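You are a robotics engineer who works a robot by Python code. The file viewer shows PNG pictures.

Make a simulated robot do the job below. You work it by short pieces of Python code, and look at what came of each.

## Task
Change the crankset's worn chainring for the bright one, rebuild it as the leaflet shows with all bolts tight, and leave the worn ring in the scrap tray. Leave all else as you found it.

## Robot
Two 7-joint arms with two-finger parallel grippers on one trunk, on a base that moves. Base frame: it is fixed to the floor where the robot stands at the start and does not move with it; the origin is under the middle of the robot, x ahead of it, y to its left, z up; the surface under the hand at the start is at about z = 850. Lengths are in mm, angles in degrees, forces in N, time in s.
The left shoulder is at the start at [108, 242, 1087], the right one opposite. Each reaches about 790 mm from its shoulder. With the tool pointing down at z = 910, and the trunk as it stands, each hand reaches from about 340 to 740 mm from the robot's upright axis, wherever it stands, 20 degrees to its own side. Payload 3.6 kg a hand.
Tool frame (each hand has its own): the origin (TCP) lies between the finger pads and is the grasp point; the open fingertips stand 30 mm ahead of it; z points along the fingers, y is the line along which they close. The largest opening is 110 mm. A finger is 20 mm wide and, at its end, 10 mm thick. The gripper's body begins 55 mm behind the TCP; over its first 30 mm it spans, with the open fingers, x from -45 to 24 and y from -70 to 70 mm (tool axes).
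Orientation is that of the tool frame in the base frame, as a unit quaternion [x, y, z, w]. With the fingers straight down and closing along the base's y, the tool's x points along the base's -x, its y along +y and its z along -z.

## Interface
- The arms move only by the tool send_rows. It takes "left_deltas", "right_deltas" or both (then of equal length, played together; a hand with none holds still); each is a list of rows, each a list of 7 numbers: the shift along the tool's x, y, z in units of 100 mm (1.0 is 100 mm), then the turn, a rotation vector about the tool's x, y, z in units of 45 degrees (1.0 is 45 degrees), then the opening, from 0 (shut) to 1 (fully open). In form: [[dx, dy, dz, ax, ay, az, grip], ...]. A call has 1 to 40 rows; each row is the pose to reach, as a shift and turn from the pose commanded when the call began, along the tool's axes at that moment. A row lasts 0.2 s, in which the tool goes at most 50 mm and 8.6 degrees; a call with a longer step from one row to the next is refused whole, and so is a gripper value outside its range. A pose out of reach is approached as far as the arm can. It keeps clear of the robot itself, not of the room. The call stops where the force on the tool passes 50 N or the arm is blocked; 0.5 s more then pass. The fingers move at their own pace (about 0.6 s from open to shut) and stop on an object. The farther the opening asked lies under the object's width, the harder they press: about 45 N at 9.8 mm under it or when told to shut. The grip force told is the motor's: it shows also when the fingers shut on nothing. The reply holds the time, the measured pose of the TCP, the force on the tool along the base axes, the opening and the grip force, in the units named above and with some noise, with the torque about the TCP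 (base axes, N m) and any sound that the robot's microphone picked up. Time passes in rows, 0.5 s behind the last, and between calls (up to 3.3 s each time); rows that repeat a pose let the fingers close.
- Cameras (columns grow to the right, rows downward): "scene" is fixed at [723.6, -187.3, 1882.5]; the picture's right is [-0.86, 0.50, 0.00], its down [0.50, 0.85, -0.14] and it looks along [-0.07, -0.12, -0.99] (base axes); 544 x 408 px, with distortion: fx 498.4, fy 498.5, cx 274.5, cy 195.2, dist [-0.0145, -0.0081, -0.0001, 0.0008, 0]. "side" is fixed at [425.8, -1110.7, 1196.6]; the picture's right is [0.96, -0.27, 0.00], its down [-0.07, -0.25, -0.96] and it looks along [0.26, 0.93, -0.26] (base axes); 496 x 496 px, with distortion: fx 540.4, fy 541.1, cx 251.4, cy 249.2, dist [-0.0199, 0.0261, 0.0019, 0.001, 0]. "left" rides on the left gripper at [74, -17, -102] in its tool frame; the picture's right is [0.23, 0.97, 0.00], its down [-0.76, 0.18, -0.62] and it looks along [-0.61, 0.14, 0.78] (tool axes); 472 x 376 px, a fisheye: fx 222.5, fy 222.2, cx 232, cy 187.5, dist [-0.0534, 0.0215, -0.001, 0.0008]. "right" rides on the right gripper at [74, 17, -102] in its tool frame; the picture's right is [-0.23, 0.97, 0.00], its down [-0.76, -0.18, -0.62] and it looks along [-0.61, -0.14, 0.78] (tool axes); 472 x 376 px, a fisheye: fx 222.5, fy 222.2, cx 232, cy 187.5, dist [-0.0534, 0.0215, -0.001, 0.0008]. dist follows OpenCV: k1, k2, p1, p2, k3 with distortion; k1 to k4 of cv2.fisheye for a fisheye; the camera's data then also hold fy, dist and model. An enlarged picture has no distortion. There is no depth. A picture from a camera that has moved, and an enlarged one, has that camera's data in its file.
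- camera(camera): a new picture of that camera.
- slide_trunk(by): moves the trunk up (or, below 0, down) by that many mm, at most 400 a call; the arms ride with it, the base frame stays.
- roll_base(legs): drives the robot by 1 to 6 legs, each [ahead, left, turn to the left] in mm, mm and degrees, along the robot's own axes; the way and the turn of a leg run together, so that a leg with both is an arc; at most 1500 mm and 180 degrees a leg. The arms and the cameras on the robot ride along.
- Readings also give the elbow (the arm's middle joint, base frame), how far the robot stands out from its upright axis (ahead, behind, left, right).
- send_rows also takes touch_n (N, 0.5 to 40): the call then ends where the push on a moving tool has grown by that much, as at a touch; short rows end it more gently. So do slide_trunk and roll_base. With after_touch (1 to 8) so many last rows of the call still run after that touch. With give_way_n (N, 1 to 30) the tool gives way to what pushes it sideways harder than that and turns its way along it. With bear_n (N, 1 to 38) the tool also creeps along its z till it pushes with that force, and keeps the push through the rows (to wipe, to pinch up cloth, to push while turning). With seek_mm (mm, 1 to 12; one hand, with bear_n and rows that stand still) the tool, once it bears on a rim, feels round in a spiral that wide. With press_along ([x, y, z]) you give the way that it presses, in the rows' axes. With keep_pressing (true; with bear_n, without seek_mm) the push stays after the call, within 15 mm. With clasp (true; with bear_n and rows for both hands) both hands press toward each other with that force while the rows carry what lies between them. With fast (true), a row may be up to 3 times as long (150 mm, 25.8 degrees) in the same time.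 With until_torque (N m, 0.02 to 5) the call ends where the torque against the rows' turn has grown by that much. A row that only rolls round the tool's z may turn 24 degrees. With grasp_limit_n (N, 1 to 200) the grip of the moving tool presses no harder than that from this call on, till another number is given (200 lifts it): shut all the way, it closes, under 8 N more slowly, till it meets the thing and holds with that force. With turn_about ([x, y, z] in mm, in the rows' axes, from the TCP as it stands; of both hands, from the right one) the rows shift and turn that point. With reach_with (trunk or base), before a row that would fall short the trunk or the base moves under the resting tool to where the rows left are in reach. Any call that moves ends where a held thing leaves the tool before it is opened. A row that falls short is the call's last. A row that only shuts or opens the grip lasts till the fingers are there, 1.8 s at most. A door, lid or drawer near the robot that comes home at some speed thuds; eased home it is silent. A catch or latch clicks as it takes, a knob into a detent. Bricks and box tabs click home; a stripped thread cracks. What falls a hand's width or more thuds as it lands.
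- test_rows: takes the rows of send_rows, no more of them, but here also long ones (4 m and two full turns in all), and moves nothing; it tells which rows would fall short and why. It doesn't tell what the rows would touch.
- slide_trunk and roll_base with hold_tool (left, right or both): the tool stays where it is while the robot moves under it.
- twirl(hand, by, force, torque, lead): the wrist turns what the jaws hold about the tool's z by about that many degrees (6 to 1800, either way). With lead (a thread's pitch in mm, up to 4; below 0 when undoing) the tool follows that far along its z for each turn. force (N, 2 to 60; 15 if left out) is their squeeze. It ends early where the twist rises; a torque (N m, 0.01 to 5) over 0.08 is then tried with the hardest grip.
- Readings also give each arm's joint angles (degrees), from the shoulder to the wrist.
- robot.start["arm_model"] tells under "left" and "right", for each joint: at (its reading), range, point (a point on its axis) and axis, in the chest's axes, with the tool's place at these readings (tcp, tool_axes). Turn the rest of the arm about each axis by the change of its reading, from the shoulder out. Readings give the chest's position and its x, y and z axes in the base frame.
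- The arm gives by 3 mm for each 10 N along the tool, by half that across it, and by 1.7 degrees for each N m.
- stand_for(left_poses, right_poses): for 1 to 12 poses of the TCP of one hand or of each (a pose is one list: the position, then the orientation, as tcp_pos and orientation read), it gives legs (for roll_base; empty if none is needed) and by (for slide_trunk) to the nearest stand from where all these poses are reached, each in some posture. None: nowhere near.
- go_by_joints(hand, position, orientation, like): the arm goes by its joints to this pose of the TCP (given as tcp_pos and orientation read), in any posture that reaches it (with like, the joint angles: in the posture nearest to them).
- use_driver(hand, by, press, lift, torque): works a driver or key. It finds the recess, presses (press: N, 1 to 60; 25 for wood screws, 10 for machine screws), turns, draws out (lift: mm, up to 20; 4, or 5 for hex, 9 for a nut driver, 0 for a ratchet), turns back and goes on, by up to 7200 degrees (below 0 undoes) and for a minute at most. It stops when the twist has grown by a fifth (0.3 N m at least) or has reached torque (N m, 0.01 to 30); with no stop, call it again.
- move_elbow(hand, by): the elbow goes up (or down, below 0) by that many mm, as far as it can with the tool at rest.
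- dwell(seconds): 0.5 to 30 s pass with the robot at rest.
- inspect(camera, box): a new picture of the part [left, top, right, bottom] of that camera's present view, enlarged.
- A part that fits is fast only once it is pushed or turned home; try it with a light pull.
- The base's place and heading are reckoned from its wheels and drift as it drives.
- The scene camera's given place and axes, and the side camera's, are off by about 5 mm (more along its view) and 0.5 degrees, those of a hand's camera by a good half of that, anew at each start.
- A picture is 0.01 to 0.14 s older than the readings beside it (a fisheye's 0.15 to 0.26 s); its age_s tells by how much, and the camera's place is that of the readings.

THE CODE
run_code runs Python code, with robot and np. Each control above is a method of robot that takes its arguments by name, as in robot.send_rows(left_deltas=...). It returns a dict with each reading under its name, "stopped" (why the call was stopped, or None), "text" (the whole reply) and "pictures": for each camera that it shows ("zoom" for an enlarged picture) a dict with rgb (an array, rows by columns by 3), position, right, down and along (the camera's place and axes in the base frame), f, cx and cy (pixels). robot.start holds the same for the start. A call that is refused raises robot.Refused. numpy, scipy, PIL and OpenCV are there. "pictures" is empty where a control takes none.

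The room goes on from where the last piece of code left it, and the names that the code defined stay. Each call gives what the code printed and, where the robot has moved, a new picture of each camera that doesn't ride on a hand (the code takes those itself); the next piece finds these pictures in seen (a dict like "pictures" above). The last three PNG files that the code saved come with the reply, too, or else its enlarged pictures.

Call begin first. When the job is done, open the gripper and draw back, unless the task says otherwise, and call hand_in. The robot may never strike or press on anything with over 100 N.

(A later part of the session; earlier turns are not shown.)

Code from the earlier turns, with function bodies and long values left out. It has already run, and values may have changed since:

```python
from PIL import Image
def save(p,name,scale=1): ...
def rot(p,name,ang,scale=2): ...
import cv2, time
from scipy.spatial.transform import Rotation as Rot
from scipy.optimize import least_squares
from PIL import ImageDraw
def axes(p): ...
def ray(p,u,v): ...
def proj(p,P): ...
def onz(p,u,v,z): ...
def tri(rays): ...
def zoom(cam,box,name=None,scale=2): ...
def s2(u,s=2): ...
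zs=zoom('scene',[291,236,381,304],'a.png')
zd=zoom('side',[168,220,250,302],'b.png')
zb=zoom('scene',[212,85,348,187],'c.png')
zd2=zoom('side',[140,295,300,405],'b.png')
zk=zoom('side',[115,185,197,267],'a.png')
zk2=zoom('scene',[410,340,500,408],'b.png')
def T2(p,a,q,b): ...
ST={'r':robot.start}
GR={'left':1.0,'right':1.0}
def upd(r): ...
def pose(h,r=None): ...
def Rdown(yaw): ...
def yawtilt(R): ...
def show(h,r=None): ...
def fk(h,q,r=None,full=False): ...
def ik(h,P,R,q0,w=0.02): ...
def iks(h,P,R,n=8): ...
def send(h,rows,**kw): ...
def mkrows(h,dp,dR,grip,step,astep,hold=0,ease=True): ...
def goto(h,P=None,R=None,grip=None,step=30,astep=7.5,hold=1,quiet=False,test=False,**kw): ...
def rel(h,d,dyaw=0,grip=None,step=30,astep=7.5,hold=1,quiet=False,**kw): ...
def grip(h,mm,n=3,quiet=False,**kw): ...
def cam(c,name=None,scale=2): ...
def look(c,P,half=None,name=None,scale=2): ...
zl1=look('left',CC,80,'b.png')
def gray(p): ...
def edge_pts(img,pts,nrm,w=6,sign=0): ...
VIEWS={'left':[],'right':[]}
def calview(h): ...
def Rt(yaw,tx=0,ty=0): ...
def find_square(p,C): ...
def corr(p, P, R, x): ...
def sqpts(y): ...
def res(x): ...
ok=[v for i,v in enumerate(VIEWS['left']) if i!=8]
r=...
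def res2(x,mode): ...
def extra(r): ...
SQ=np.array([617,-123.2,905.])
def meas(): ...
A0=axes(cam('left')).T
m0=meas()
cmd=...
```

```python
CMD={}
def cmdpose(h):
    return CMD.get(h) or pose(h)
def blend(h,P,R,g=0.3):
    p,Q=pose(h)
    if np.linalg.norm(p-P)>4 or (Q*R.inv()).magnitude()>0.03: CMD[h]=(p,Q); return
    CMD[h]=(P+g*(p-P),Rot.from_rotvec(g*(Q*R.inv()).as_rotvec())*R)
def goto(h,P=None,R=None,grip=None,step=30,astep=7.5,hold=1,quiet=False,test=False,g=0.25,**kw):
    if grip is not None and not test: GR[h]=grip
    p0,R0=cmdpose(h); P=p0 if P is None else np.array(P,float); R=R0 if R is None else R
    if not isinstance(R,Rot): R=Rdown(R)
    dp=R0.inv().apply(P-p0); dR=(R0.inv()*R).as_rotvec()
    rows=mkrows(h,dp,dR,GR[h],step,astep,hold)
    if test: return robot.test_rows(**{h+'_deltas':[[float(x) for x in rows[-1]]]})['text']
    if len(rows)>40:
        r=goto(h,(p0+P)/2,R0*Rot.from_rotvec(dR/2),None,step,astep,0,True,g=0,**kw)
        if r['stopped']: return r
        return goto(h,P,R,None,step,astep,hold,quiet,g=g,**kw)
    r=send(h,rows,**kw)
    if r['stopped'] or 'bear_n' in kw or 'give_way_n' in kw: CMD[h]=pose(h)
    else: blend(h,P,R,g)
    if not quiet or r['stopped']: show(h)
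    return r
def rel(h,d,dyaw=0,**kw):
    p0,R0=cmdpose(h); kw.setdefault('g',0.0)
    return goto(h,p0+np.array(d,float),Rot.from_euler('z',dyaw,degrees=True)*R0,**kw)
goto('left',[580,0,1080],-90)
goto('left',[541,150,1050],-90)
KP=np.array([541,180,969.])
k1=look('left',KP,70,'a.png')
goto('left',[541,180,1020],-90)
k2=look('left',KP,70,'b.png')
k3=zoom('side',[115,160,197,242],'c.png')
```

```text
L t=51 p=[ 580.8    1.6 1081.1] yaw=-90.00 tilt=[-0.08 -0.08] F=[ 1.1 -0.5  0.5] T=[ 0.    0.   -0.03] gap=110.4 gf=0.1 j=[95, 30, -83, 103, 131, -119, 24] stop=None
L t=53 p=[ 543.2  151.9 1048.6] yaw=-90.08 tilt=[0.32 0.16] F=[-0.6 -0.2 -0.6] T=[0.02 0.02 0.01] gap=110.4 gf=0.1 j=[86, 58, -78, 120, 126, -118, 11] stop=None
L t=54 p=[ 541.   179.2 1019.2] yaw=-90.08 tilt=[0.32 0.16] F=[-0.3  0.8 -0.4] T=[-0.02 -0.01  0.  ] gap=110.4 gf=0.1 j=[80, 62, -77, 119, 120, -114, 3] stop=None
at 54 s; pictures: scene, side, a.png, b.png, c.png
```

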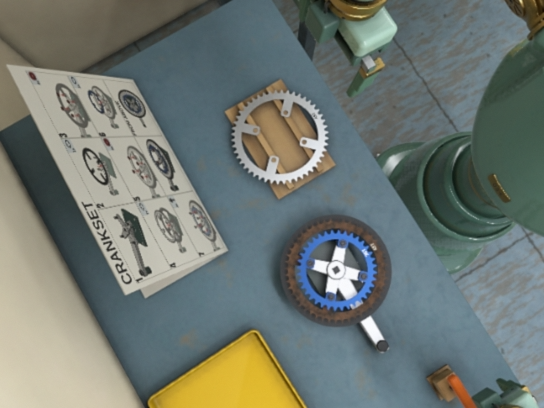

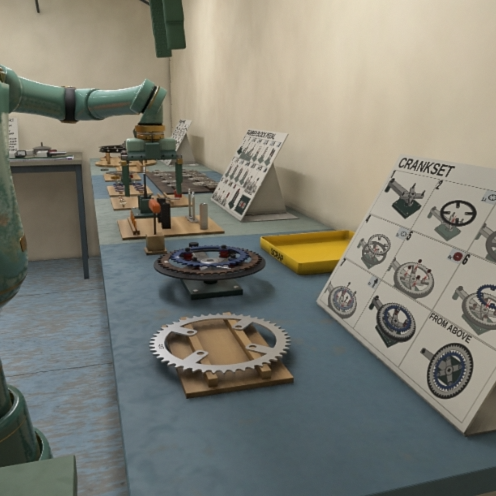

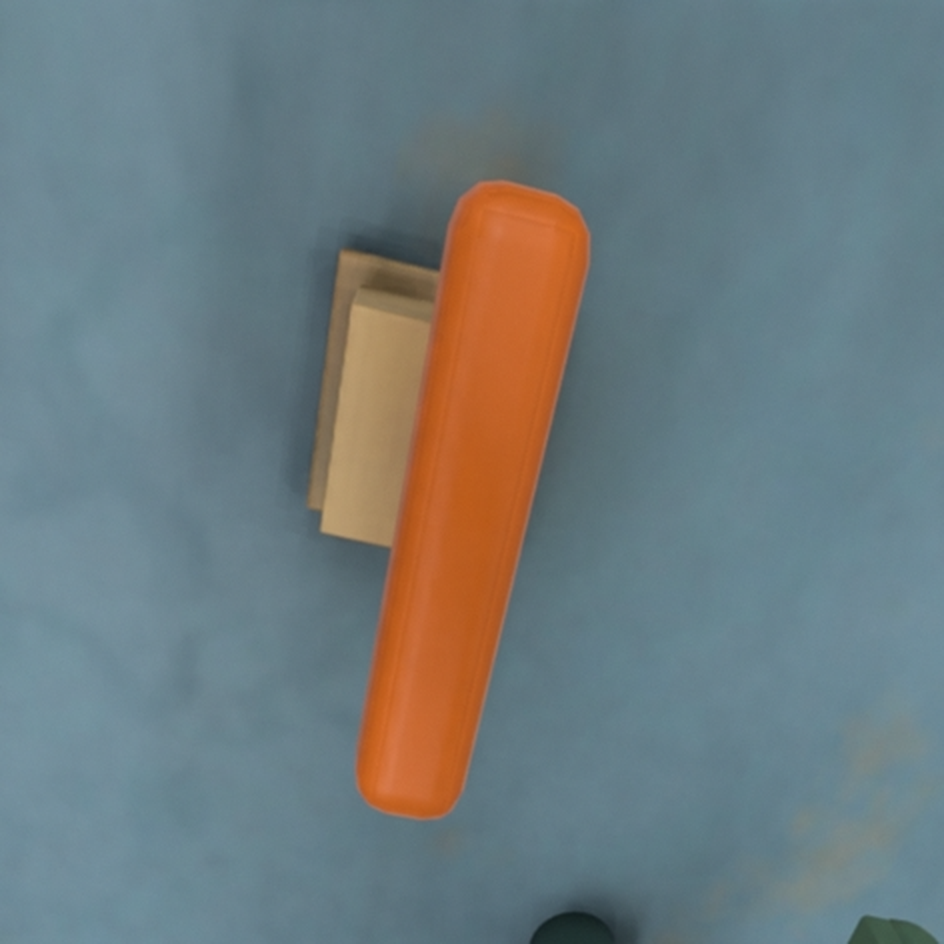

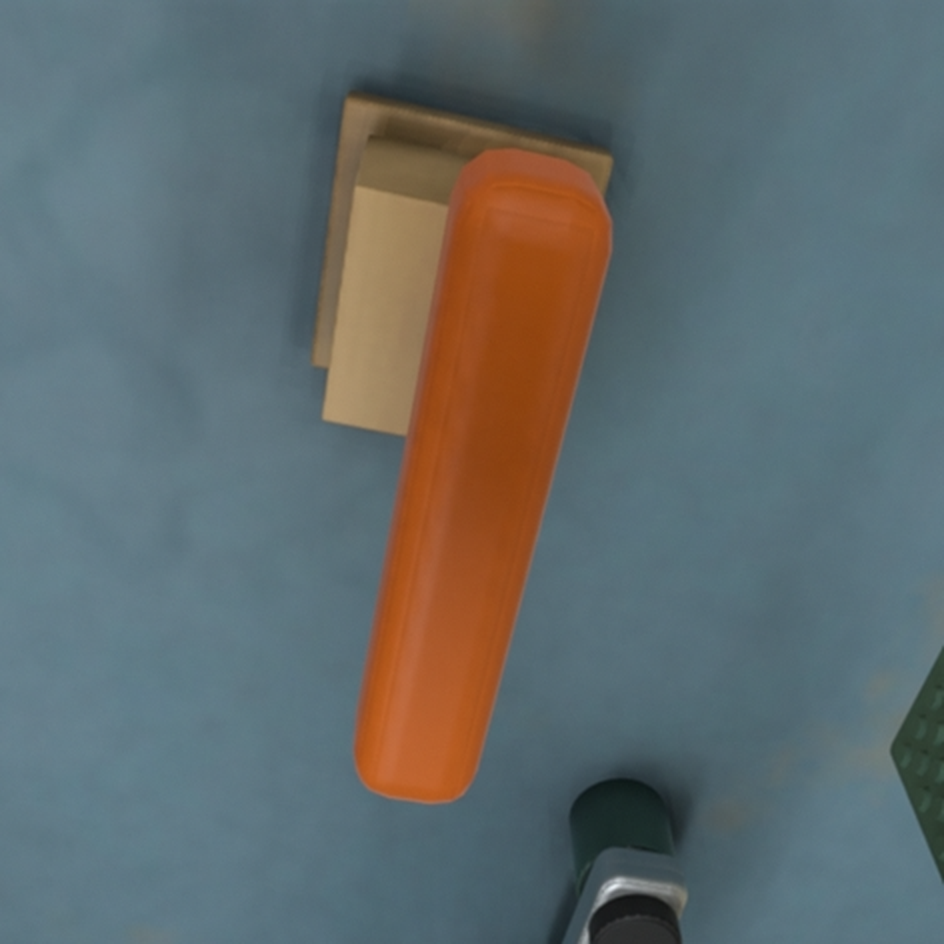

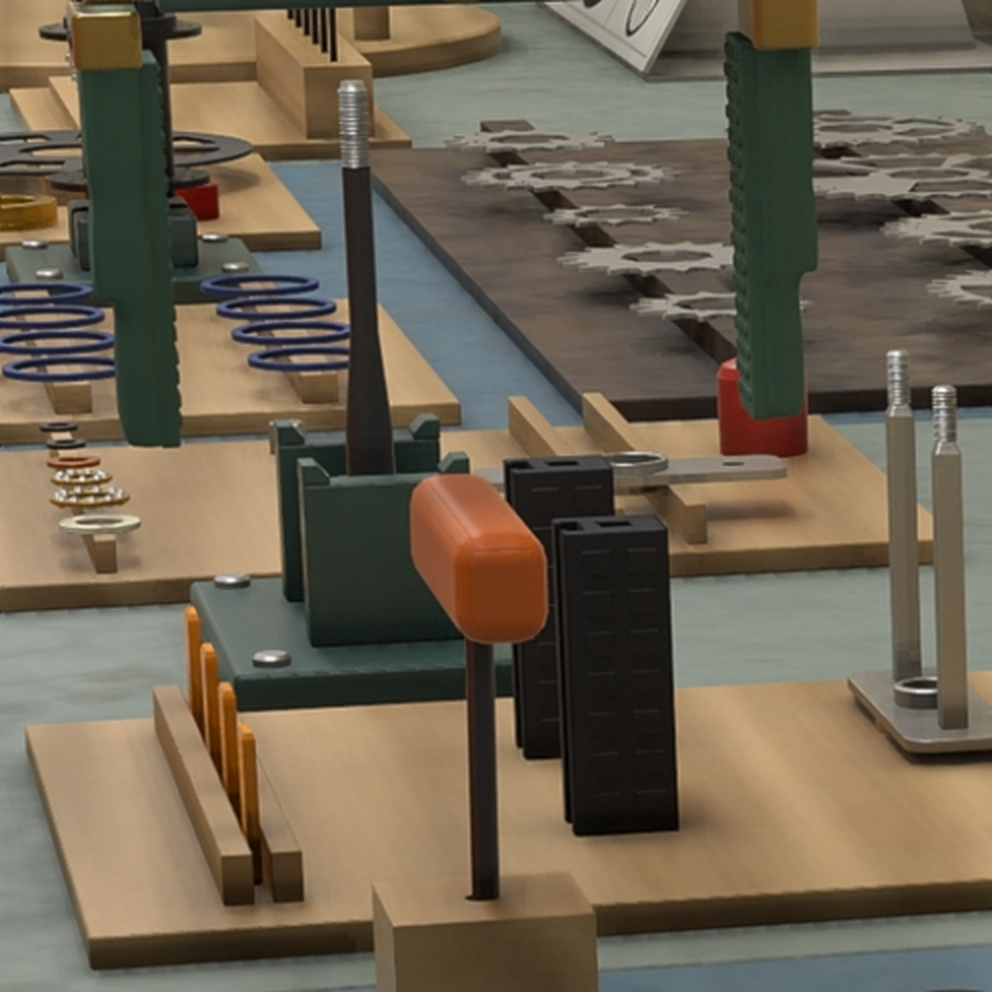

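```python
ims=[]
for i in (0,1,2,4,7):
    v=VIEWS['left'][i]; ims.append(v['zw']['rgb'])
# refine bolt picks by overlay
def overlay(p,pts,name,scale=2,rad=3):
    im=Image.fromarray(p['rgb']).resize((p['rgb'].shape[1]*scale,p['rgb'].shape[0]*scale),Image.LANCZOS); d=ImageDraw.Draw(im)
    for u,v in np.atleast_2d(proj(p,pts)):
        u=(u+.5)*scale-.5; v=(v+.5)*scale-.5; d.ellipse([u-rad,v-rad,u+rad,v+rad],fill=(255,0,0)) if rad>0 else d.point([u,v],fill=(255,0,0))
    im.save(name)
# observations: (cam key, picture, landmark, uv)
OBS=[]; HV=[]
def addview(h,P,R): HV.append((h,np.array(P),R)); return len(HV)-1
def ob(c,p,l,uv,sc=2,sig=0.2): OBS.append((c,p,l,np.array([s2(uv[0],sc),s2(uv[1],sc)]),sig))
for i,v in enumerate(VIEWS['left']):
    if i==8: continue
    k=addview('left',v['P'],v['R']); v['k']=k
    for j in range(4): ob(k,v['z'],f'sq{j}',v['q'][j],1,0.08)
for j,u in enumerate(find_square(zs,np.array([622.56,-120.73,899.39]))): ob('scene',zs,f'sq{j}',u,1,0.08)
for j,u in enumerate([(474,500),(555,496),(537,473),(460,478)]): ob('side',zd,f'sq{j}',u)
for k,u in {'A':(629.5,87),'B':(882,488),'C':(486,736),'D':(237,329)}.items(): ob('scene',zs,'b'+k,u)
for k,u in {'A':(323,453),'B':(236,338),'C':(674,306),'D':(787,416)}.items(): ob('side',zd,'b'+k,u)
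for k,u in {'A':(221,685),'B':(250,292),'C':(672,395),'D':(563,746)}.items(): ob(VIEWS['left'][0]['k'],zl1,'b'+k,u,2,0.3)
for k,u in {'A':(589,222),'B':(737,458),'C':(495,602),'D':(347,365)}.items(): ob('scene',zb,'n'+k,u)
for k,u in {'A':(375,516),'B':(312,385),'C':(609,350),'D':(698,473)}.items(): ob('side',zd2,'n'+k,u)
ob('scene',zk2,'k0',(528,385)); ob('side',zk,'k0',(393,626)); ob('scene',zk2,'k1',(325,517)); ob('side',zk,'k1',(596,613)); ob('scene',zk2,'k2',(461,741)); ob('side',zk,'k2',(570,571)); ob('side',zk,'k3',(372,584))
ka=addview('left',[541.6,150.8,1049.3],Rot.from_quat(ST['r']['left_orientation'])); kb=addview('left',[541,179.6,1019.6],Rot.from_quat(ST['r']['left_orientation']))
ob(ka,k1,'k0',(320,533),2,0.3); ob(ka,k1,'k3',(353,303),2,0.3); ob(kb,k2,'k0',(322,420),2,0.3); ob(kb,k2,'k3',(356,185),2,0.3)
# fingertips in side view: (view, tool point)
TOOLOBS=[('side',k3,kb,[-10,-60,30],(152,446)),('side',k3,kb,[-10,60,30],(778,417))]
MOUNT={'left':np.array([74,-17,-102.]),'right':np.array([74,17,-102.])}
def fixc(p,x):
    q=dict(p); A=Rot.from_rotvec(np.radians(x[3:6])).as_matrix()@axes(p); q['position']=np.array(p['position'])+x[:3]; q['right'],q['down'],q['along']=A.T; return q
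def BA(verbose=True):
    names=sorted({o[2] for o in OBS}); L0=[]
    for n in names: L0.append(tri([ray(o[1],*o[3]) for o in OBS if o[2]==n])[0])
    nv=len(HV)
    def unpack(x): return dict(scene=x[:6],side=x[6:12],left=x[12:18],right=x[18:24]),x[24:24+6*nv].reshape(-1,6),dict(zip(names,x[24+6*nv:].reshape(-1,3)))
    def f(x):
        C,V,L=unpack(x); out=[]; cache={}
        for c,p,l,uv,sig in OBS:
            if (c,id(p)) not in cache:
                if isinstance(c,str): q=fixc(p,C[c])
                else:
                    h,P,R=HV[c]; q=dict(p); q['position']=(np.array(p['position'])+P+R.apply(MOUNT[h]))/2; q=fixc(corr(q,P,R,C[h]),V[c])
                cache[(c,id(p))]=(q,axes(q))
            q,A=cache[(c,id(p))]; w=(L[l]-q['position'])@A
            out+=list((np.array([q['cx'],q['cy']])+q['f']*w[:2]/w[2]-uv)*w[2]/q['f']/sig)
        for c,p,k,tp,uv in TOOLOBS:
            h,P,R=HV[k]; W=P+V[k][:3]+R.apply(tp); q=fixc(p,C[c]); out+=list((proj(q,W)-s2(np.array(uv,float)))*np.linalg.norm(W-q['position'])/q['f']/0.6)
        pri=[C['scene'][:3]/6,C['scene'][3:]/0.5,C['side'][:3]/6,C['side'][3:]/0.5,C['left'][:3]/3,C['left'][3:]/0.3,C['right'][:3]/3,C['right'][3:]/0.3,(V[:,:3]/0.6).ravel(),(V[:,3:]/0.1).ravel()]
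        z=[L['b'+k][2] for k in 'ABCD']; z2=[L['n'+k][2] for k in 'ABCD']; z3=[L['k%d'%k][2] for k in range(4)]; z4=[L['sq%d'%k][2] for k in range(4)]
        pri+=[(np.array(a)-np.mean(a))/0.1 for a in (z,z2,z3,z4)]
        pri+=[np.array([np.linalg.norm(L[t+a]-L[t+b])-104 for t in 'bn' for a,b in ('AC','BD')])/0.3]
        return np.r_[out,np.concatenate(pri)]
    s=least_squares(f,np.r_[np.zeros(24+6*nv),np.ravel(L0)],loss='soft_l1',f_scale=2); C,V,L=unpack(s.x)
    if verbose:
        print('cost',s.cost,'n',len(s.fun)); [print(k,v) for k,v in C.items()]; [print(k,v) for k,v in L.items()]; print(np.abs(V).max(0))
    return C,V,L
t0=time.time(); CAL,V_,LM=BA(); print(time.time()-t0)
```

```text
cost 36.512126627017196 n 264
scene [-6.77 -0.79 -3.83 -0.02  0.02  0.26]
side [-0.02 -4.36 -4.23  0.53 -0.07  0.3 ]
left [-1.55  1.71  2.36 -0.03  0.11 -0.1 ]
right [ 0.  0. -0. -0. -0.  0.]
bA [ 581.01 -160.6   923.45]
bB [579.23 -86.92 923.42]
bC [652.78 -85.48 923.42]
bD [ 654.37 -158.91  923.43]
k0 [520.63 155.82 893.83]
k1 [560.17 156.51 893.84]
k2 [559.68 196.06 893.8 ]
k3 [519.78 195.83 893.77]
nA [ 537.19 -452.58  871.7 ]
nB [ 535.62 -378.7   871.7 ]
nC [ 608.9  -377.12  871.69]
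nD [ 610.82 -450.75  871.72]
sq0 [ 610.55 -129.56  905.3 ]
sq1 [ 623.36 -129.29  905.28]
sq2 [ 623.08 -116.46  905.26]
sq3 [ 610.28 -116.75  905.27]
[0.69 1.53 0.55 0.15 0.07 0.02]
18.266810655593872
at 54 s; pictures: none, as the robot has not moved
```

```python
def calib(c,p):
    if c in ('scene','side'): return fixc(p,CAL[c])
    P,R=pose(c); q=dict(p); est=[np.array(p['position']),P+R.apply(MOUNT[c])]
    if c in CMD and np.linalg.norm(CMD[c][0]-P)<3: est.append(CMD[c][0]+R.apply(MOUNT[c]))
    q['position']=np.mean(est,0); return corr(q,P,R,CAL[c])
def cam(c,name=None,scale=2):
    p=robot.camera(camera=c)['pictures'][c]
    if name: save(p,name,scale)
    q=calib(c,p); q['raw']=p; return q
def zoom(c,box,name=None,scale=2):
    p=robot.inspect(camera=c,box=[int(round(b)) for b in box])['pictures']['zoom']
    if name: save(p,name,scale)
    q=calib(c,p); q['raw']=p; return q
def handcal(p,k):
    h,P,R=HV[k]; q=dict(p); q['position']=(np.array(p['position'])+P+R.apply(MOUNT[h]))/2; return fixc(corr(q,P,R,CAL[h]),V_[k])
K1,K2,K3,ZK2=handcal(k1,ka),handcal(k2,kb),fixc(k3,CAL['side']),fixc(zk2,CAL['scene'])
print(T2(ZK2,(522,466),K3,(497,548)))
def O(p,u,v,z): return onz(p,s2(u),s2(v),z)
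for z in (970,972):
    print(z,'k1 ends',O(K1,527,186,z-3),O(K1,410,818,z-3),'sides',O(K1,443,250,z-4),O(K1,587,280,z-4),O(K1,359,760,z-4),O(K1,466,778,z-4))
    print(z,'k2 ends',O(K2,540,182,z-3),O(K2,415,801,z-3),'sides',O(K2,446,225,z-17),O(K2,607,265,z-4),O(K2,356,740,z-17),O(K2,480,760,z-4))
def ony(p,u,v,y):
    o,d=ray(p,s2(u),s2(v)); return o+d*(y-o[1])/d[1]
print('shaft',ony(K3,480,650,176),ony(K3,485,895,176),ony(K3,466,650,176),ony(K3,494,650,176))
print('handle near face',ony(K3,505,641,133),ony(K3,500,545,133))
```

```text
(array([542.9, 137.8, 971.8]), array([0.4, 0.4]))
970 k1 ends [540.54 220.04 967.  ] [544.66 133.7  967.  ] sides [531.94 211.32 966.  ] [550.85 212.45 966.  ] [534.38 141.47 966.  ] [552.27 142.34 966.  ]
970 k2 ends [540.96 218.85 967.  ] [544.75 131.81 967.  ] sides [532.59 208.57 953.  ] [550.69 211.89 966.  ] [535.12 130.69 953.  ] [552.61 140.64 966.  ]
972 k1 ends [540.39 220.06 969.  ] [544.47 134.66 969.  ] sides [531.89 211.43 968.  ] [550.59 212.55 968.  ] [534.3  142.34 968.  ] [551.99 143.21 968.  ]
972 k2 ends [540.76 219.29 969.  ] [544.49 133.39 969.  ] sides [532.51 209.09 955.  ] [550.36 212.41 968.  ] [535.   132.15 955.  ] [552.26 142.09 968.  ]
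shaft [541.77 176.   944.82] [540.44 176.   894.78] [539.02 176.   944.96] [544.53 176.   944.67]
handle near face [542.75 133.   954.57] [542.65 133.   973.31]
at 54 s; pictures: none, as the robot has not moved
```

```python
goto('left',[520,176,1020],-10)
k4=look('left',[540,176,930],70,'a.png')
```

```text
L t=57 p=[ 520.2  176.2 1019.9] yaw=-9.98 tilt=[ 0.11 -0.01] F=[-0.3  1.   1.6] T=[ 0.    0.04 -0.03] gap=110.4 gf=0.1 j=[88, 64, -87, 124, 119, -108, 84] stop=None
at 57 s; pictures: scene, side, a.png
```

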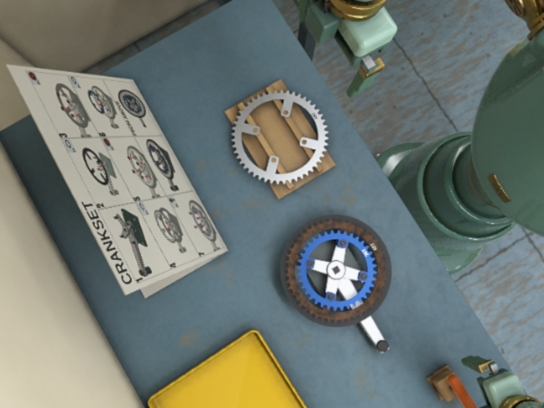

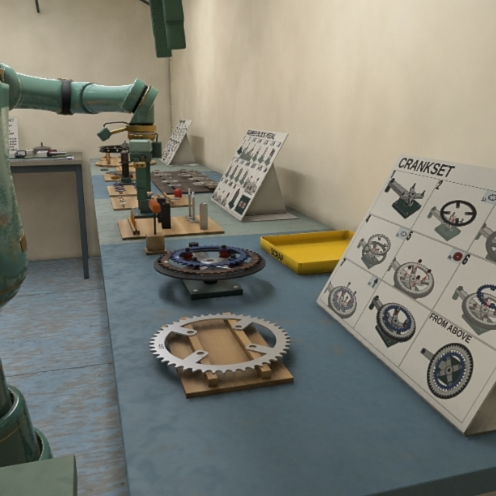

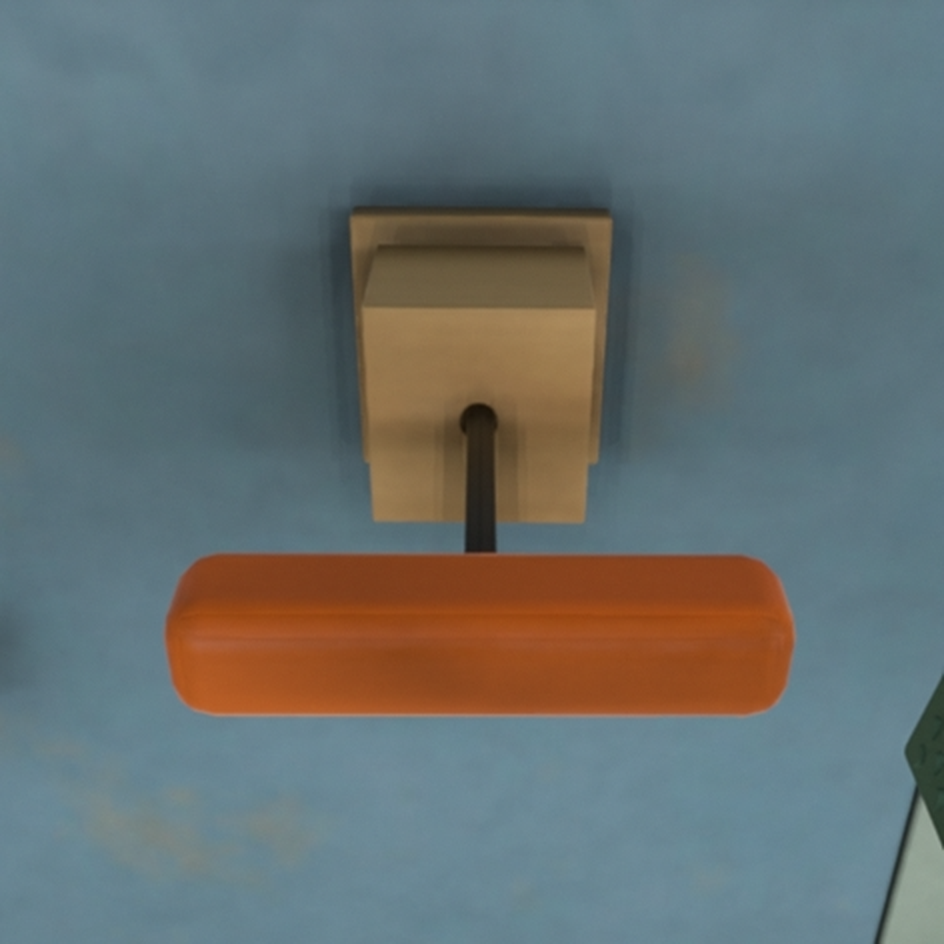

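```python
def onx(p,u,v,x):
    o,d=ray(p,s2(u),s2(v)); return o+d*(x-o[0])/d[0]
print('hole',O(k4,479,421,893.8),'shaft',onx(k4,481,430,540.4),onx(k4,480.5,550,541.6),'ends',O(k4,166,635,968),O(k4,795,635,968))
goto('left',[541.5,176.4,1020],-88.5,grip=50/110)
goto('left',[541.5,176.4,967],-88.5,step=15,hold=2)
k5=cam('left','a.png'); k6=zoom('side',[115,170,197,252],'b.png')
```

```text
hole [540.55 176.13 893.8 ] shaft [540.4  176.51 898.09] [541.6  176.8  940.24] ends [541.96 134.71 968.  ] [537.22 219.11 968.  ]
L t=60 p=[ 542.7  177.5 1019.9] yaw=-88.54 tilt=[-0.16 -0.  ] F=[ 0.6 -0.4  0.1] T=[-0.03 -0.01  0.01] gap=49.7 gf=0.1 j=[80, 61, -77, 118, 121, -114, 5] stop=None
L t=62 p=[542.1 175.5 968.1] yaw=-88.22 tilt=[-0.08 -0.24] F=[ 0.   0.8 -0.5] T=[-0.02  0.    0.04] gap=49.7 gf=0.1 j=[73, 60, -77, 116, 110, -107, 1] stop=None
at 62 s; pictures: scene, side, a.png, b.png
```

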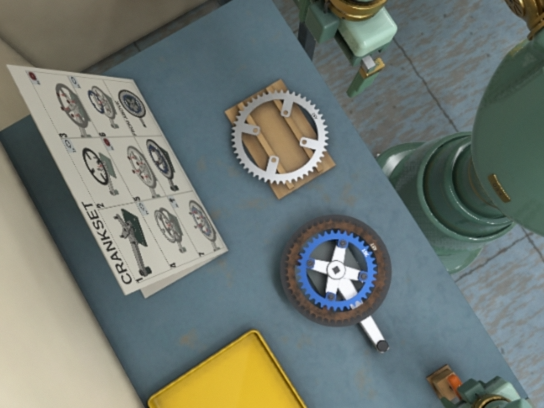

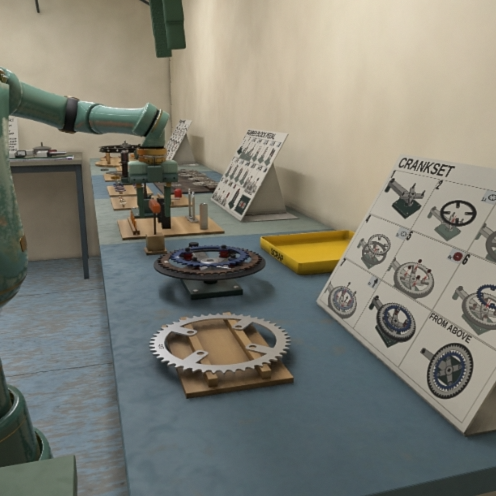

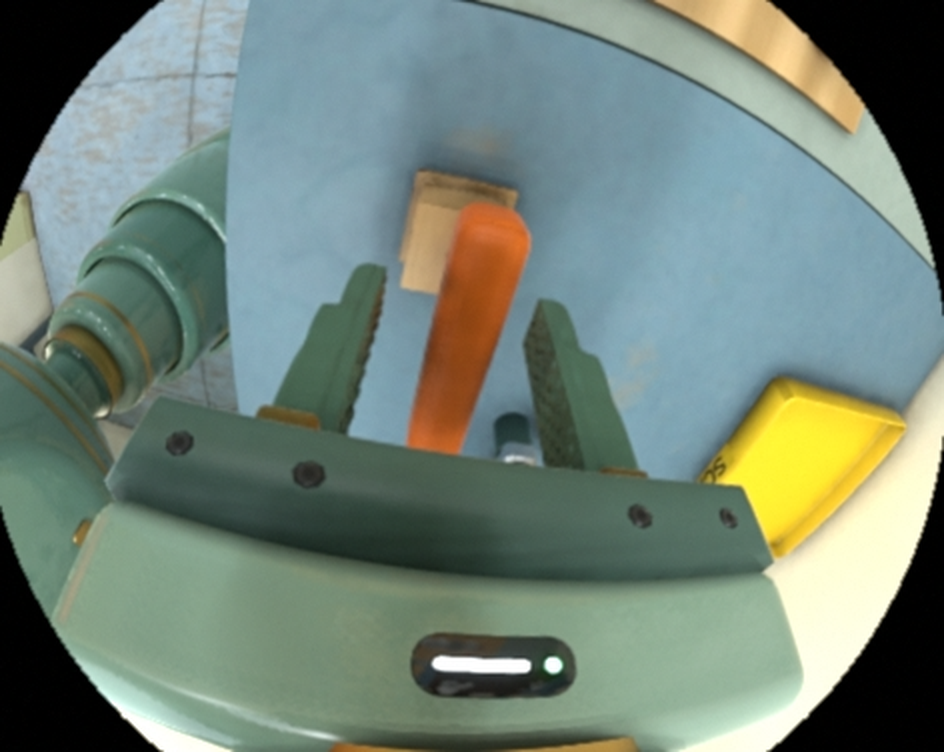

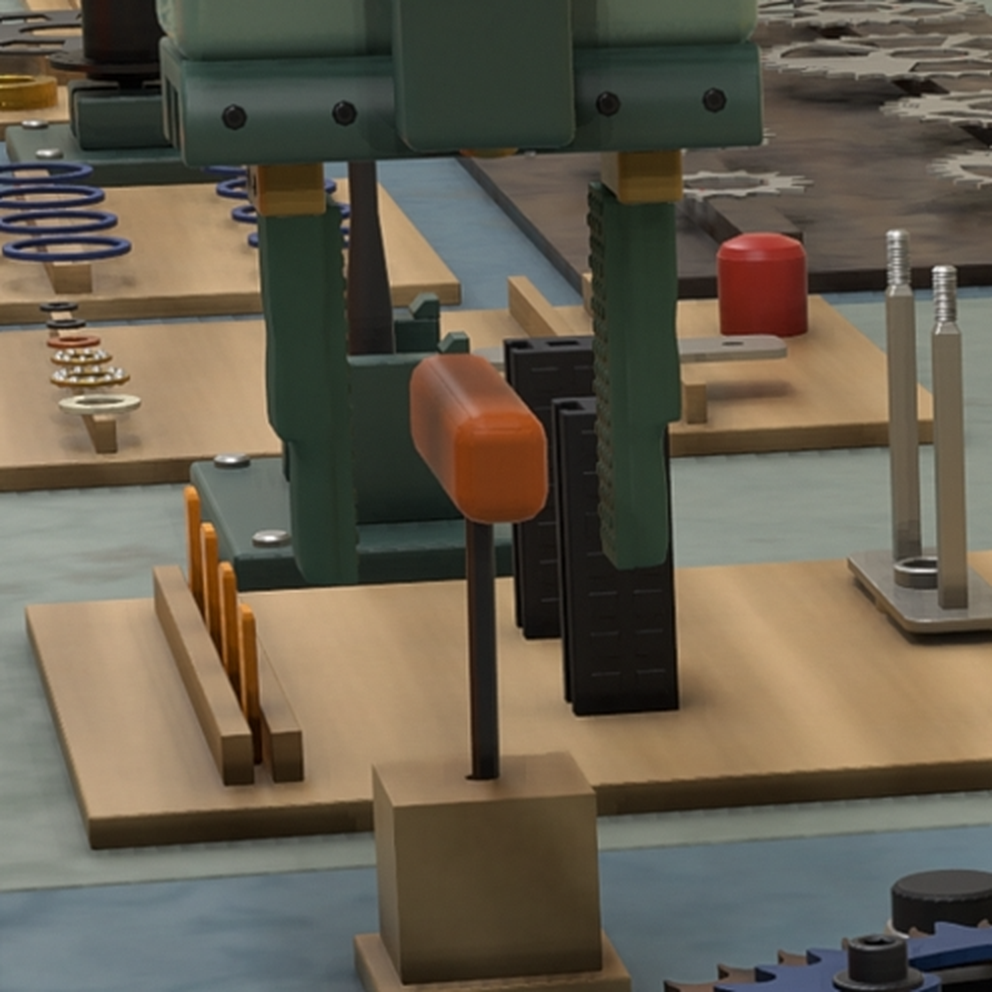

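```python
rel('left',[-0.8,0.6,0],quiet=True)
grip('left',0,5,grasp_limit_n=15)
grip('left',0,4,grasp_limit_n=200)
KEYHOME=(cmdpose('left'),pose('left')); print(KEYHOME[0][0])
k6=zoom('side',[115,170,197,252],'a.png')
rel('left',[0,0,20],step=6)
rel('left',[0,0,45],step=10)
k7=zoom('side',[115,160,197,242],'b.png')
k8=look('left',pose('left')[0]-[0,0,110],50,'c.png')
```

```text
L t=66 p=[541.1 176.8 967.9] yaw=-88.38 tilt=[0.16 0.  ] F=[-0.5 -0.7 -0.1] T=[-0.01  0.    0.  ] gap=17.6 gf=12.2 j=[73, 60, -77, 117, 110, -107, 1] stop=None
L t=67 p=[541.2 177.  967.6] yaw=-88.38 tilt=[0.08 0.08] F=[-0.5 -1.4 -0.4] T=[0.   0.01 0.  ] gap=16.8 gf=45.0 j=[72, 60, -77, 117, 110, -107, 1] stop=None
[540.85 176.78 967.27]
L t=68 p=[541.5 177.1 987.3] yaw=-88.38 tilt=[ 0.24 -0.08] F=[-0.8 -0.3 -1.6] T=[-0.11 -0.02 -0.01] gap=16.8 gf=45.0 j=[75, 61, -77, 118, 114, -109, 2] stop=None
L t=70 p=[ 542.1  176.7 1032.8] yaw=-88.38 tilt=[0.16 0.16] F=[ 0.1  0.4 -1.1] T=[0.01 0.04 0.01] gap=16.8 gf=45.1 j=[82, 61, -77, 119, 123, -115, 6] stop=None
at 70 s; pictures: scene, side, a.png, b.png, c.png
```

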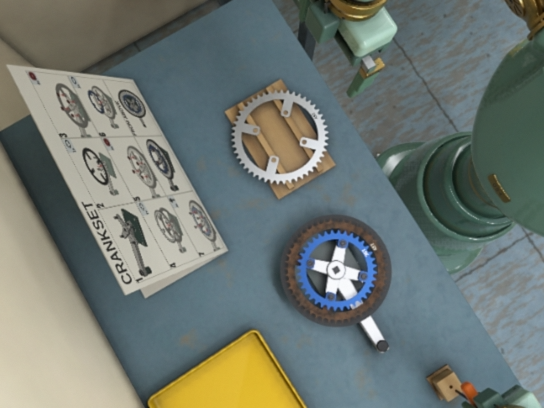

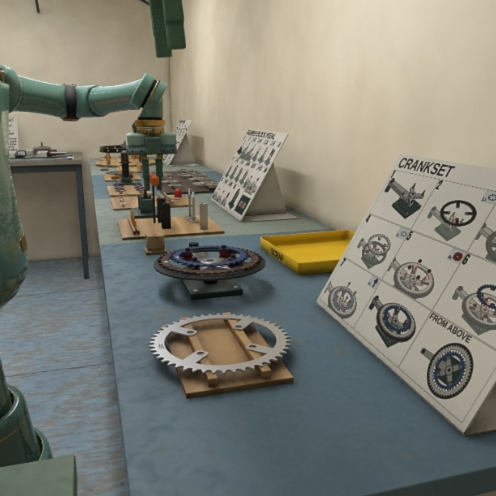

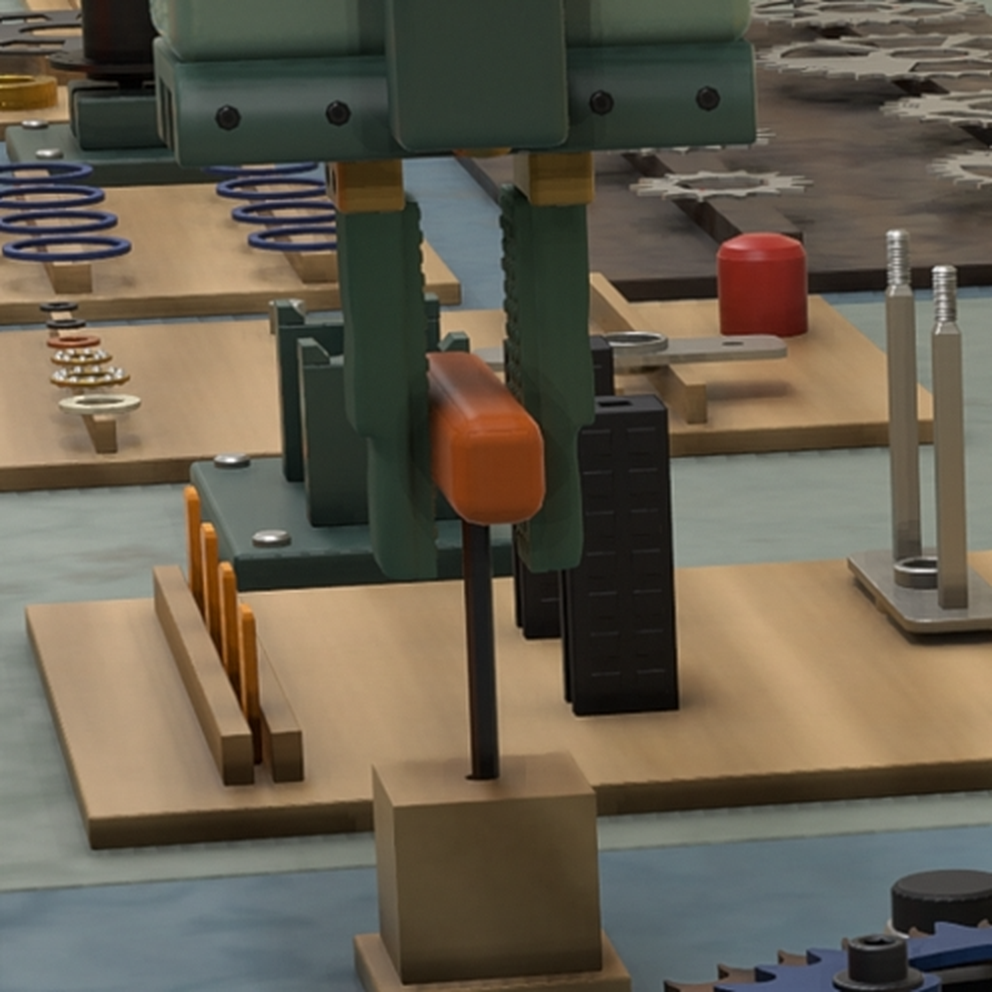

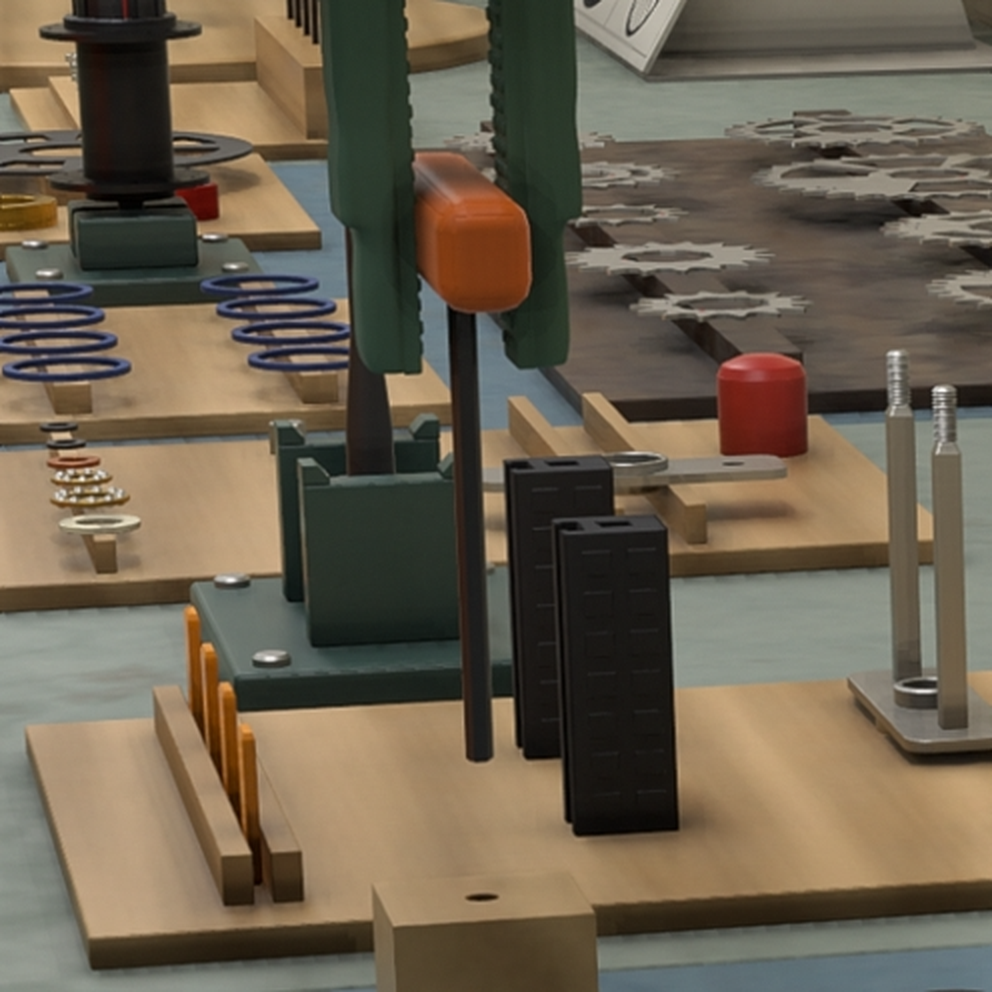

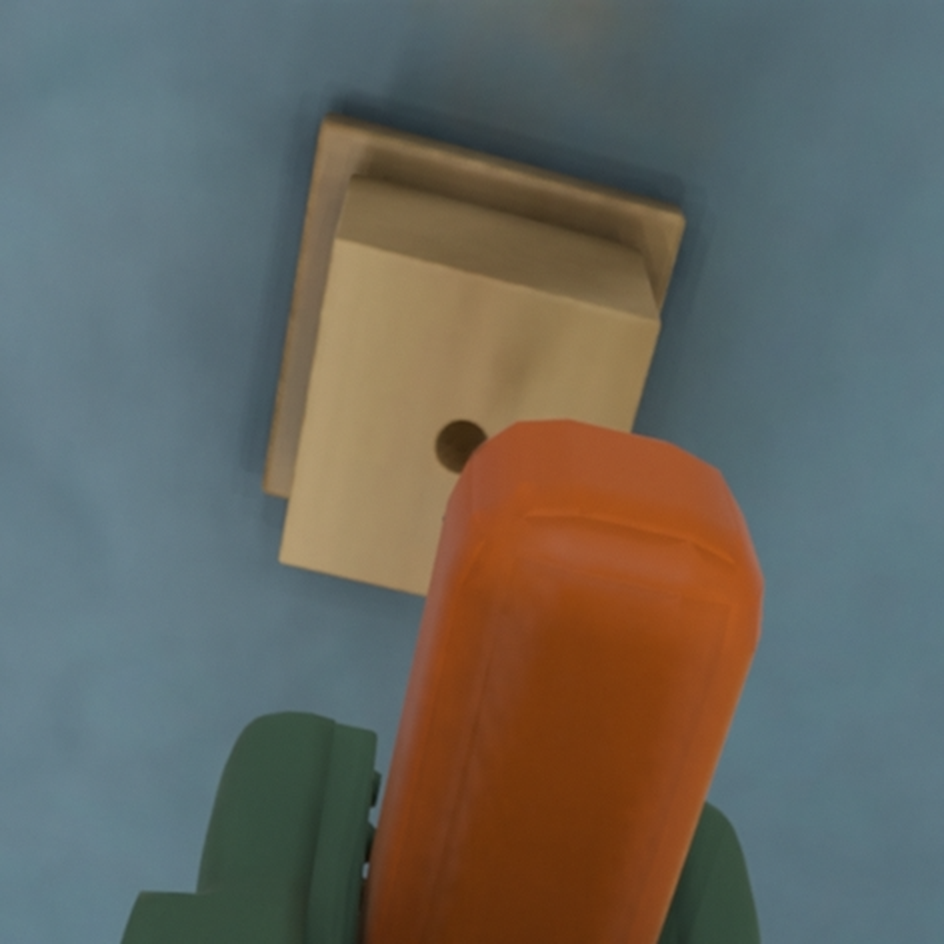

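```python
print(ony(k7,480,759,176.5),ony(k7,462,320,176.7),cmdpose('left')[0])
B={k:LM['b'+k].copy() for k in 'ABCD'}
goto('left',[560,50,1080],-90)
goto('left',[B['A'][0],B['A'][1],1080],-90)
goto('left',[B['A'][0],B['A'][1],1044],-90,step=12,hold=2)
t1=look('side',B['A']+[0,0,30],None,'a.png'); c1=cmdpose('left')
goto('left',None,-180+10,hold=2)
t2=look('side',B['A']+[0,0,30],None,'b.png'); c2=cmdpose('left')
t2s=look('scene',B['A'],None,'c.png')
```

```text
[540.79 176.5  922.6 ] [ 541.4   176.7  1010.72] [ 540.85  176.78 1032.28]
L t=72 p=[ 561.2   49.9 1078.6] yaw=-89.84 tilt=[0.32 0.  ] F=[-0.4  0.7 -0.1] T=[-0.02  0.02  0.02] gap=16.8 gf=44.5 j=[94, 39, -82, 112, 132, -120, 24] stop=None
L t=74 p=[ 580.7 -160.8 1081.9] yaw=-90.00 tilt=[0.32 0.  ] F=[-0.1  0.2 -0.9] T=[ 0.   -0.04  0.01] gap=16.8 gf=44.9 j=[97, 1, -85, 81, 129, -117, 29] stop=None
L t=76 p=[ 580.7 -161.8 1043.3] yaw=-90.00 tilt=[0.32 0.  ] F=[ 0.   0.  -0.7] T=[ 0.   -0.02  0.01] gap=16.8 gf=44.7 j=[91, 1, -85, 81, 122, -115, 28] stop=None
L t=79 p=[ 580.5 -161.4 1043.3] yaw=-170.02 tilt=[-0.23 -0.02] F=[ 0.4 -0.1 -0.2] T=[ 0.04 -0.03  0.03] gap=16.8 gf=45.3 j=[82, -1, -72, 81, 121, -132, -44] stop=None
at 79 s; pictures: scene, side, a.png, b.png, c.png
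```

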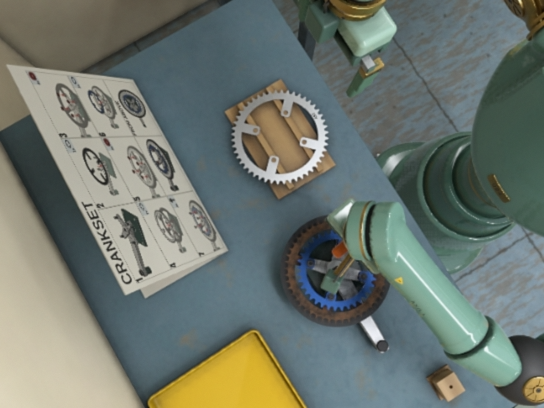

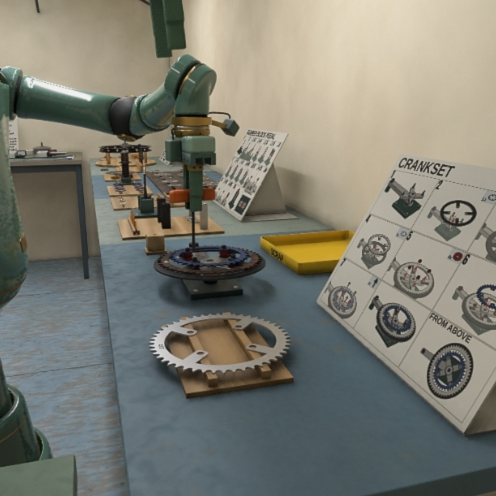

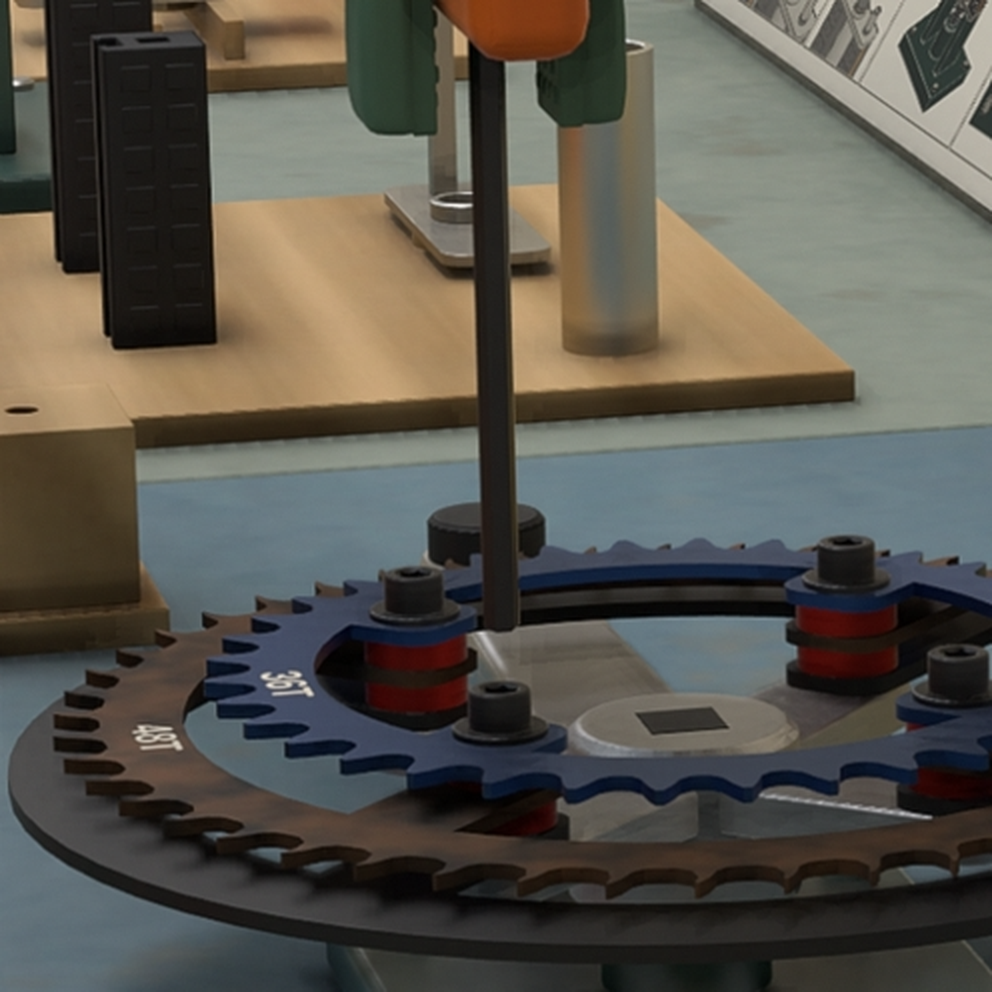

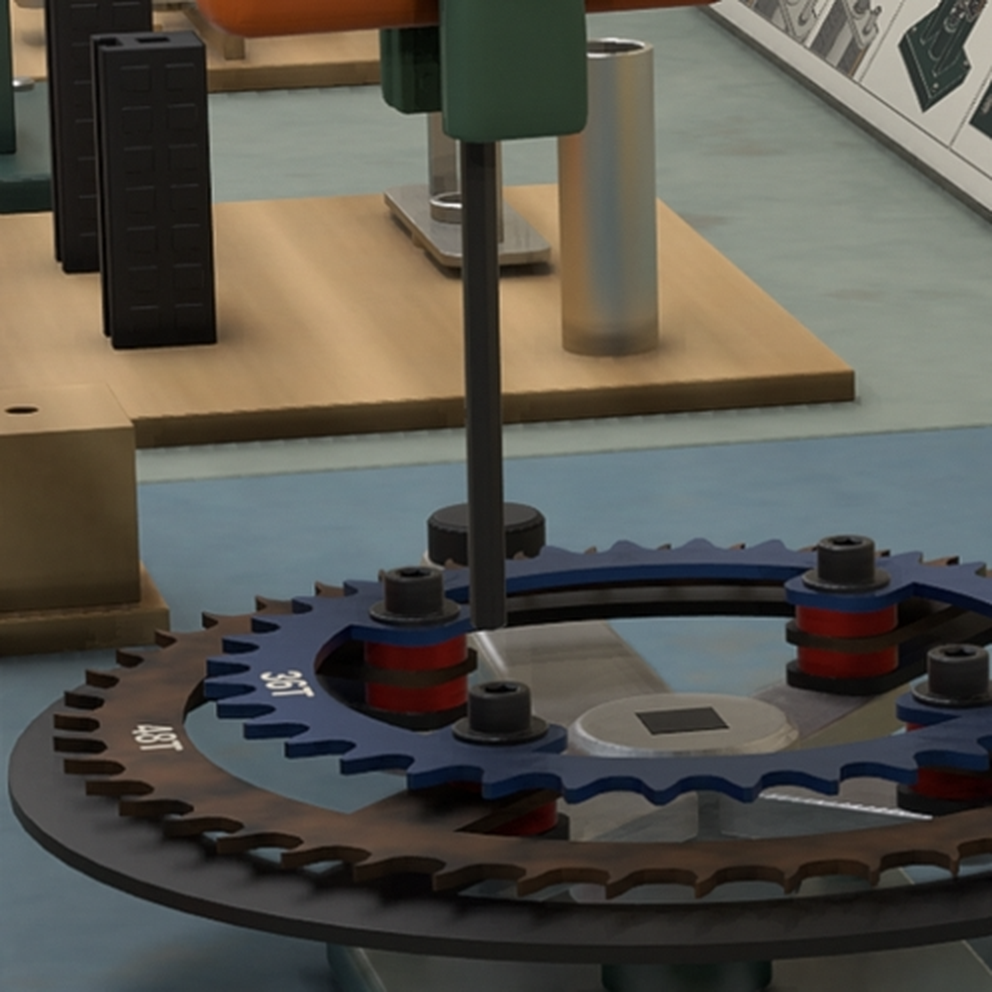

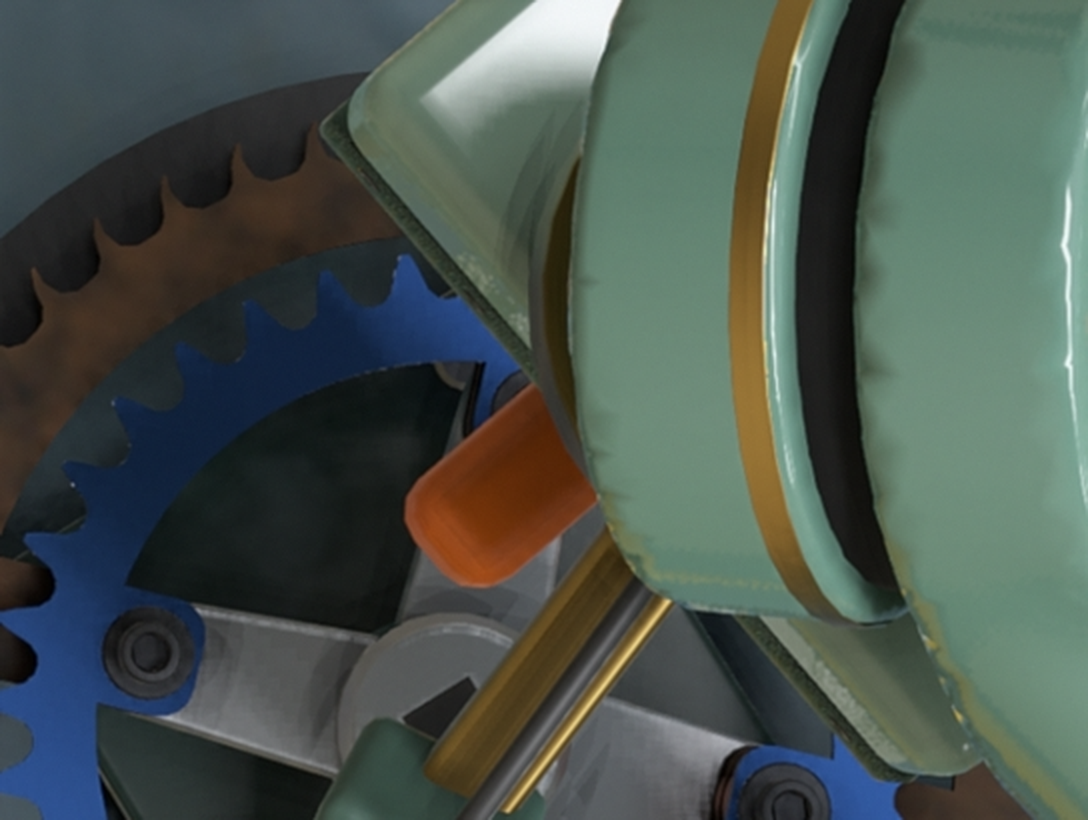

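```python
print(ony(t1,502,628,B['A'][1]),c1[0],ony(t2,488.5,626,B['A'][1]),c2[0])
TIP=np.array([-0.7,0,110.0])
def keyto(Pt,yaw=-90,**kw):
    R=Rdown(yaw); return goto('left',np.array(Pt)-R.apply(TIP),R,**kw)
keyto(B['A']+[0,0,10],-90,hold=2)
keyto(B['A']+[0,0,5],-90,hold=2)
t1=look('side',B['A']+[0,0,10],None,'a.png')
r=upd(robot.use_driver(hand='left',by=-360,press=10,lift=5)); extra(r); show('left'); CMD['left']=pose('left')
t2=look('side',B['A']+[0,0,10],None,'b.png')
```

```text
[ 581.78 -160.6   932.9 ] [ 580.94 -160.9  1043.83] [ 579.69 -160.6   933.37] [ 580.83 -161.03 1043.69]
L t=82 p=[ 581.5 -159.9 1044.8] yaw=-90.16 tilt=[-0.16  0.  ] F=[ 0.1 -0.1 -0.6] T=[ 0.02  0.   -0.03] gap=16.8 gf=45.0 j=[91, 1, -85, 81, 123, -115, 28] stop=None
L t=83 p=[ 581.  -160.5 1037.7] yaw=-90.16 tilt=[-0.08 -0.08] F=[ 0.6  0.  -0.3] T=[0.   0.01 0.01] gap=16.8 gf=45.3 j=[91, 1, -85, 81, 122, -115, 27] stop=None
   >> turned: -359.0
L t=120 p=[ 580.2 -161.  1032.5] yaw=42.71 tilt=[-0.72 -0.04] F=[ 0.1 -0.2 -1.1] T=[-0.04 -0.03 -0.02] gap=16.8 gf=45.4 j=[110, -2, -111, 80, 134, -86, 144] stop=None
at 121 s; pictures: scene, side, a.png, b.png
```

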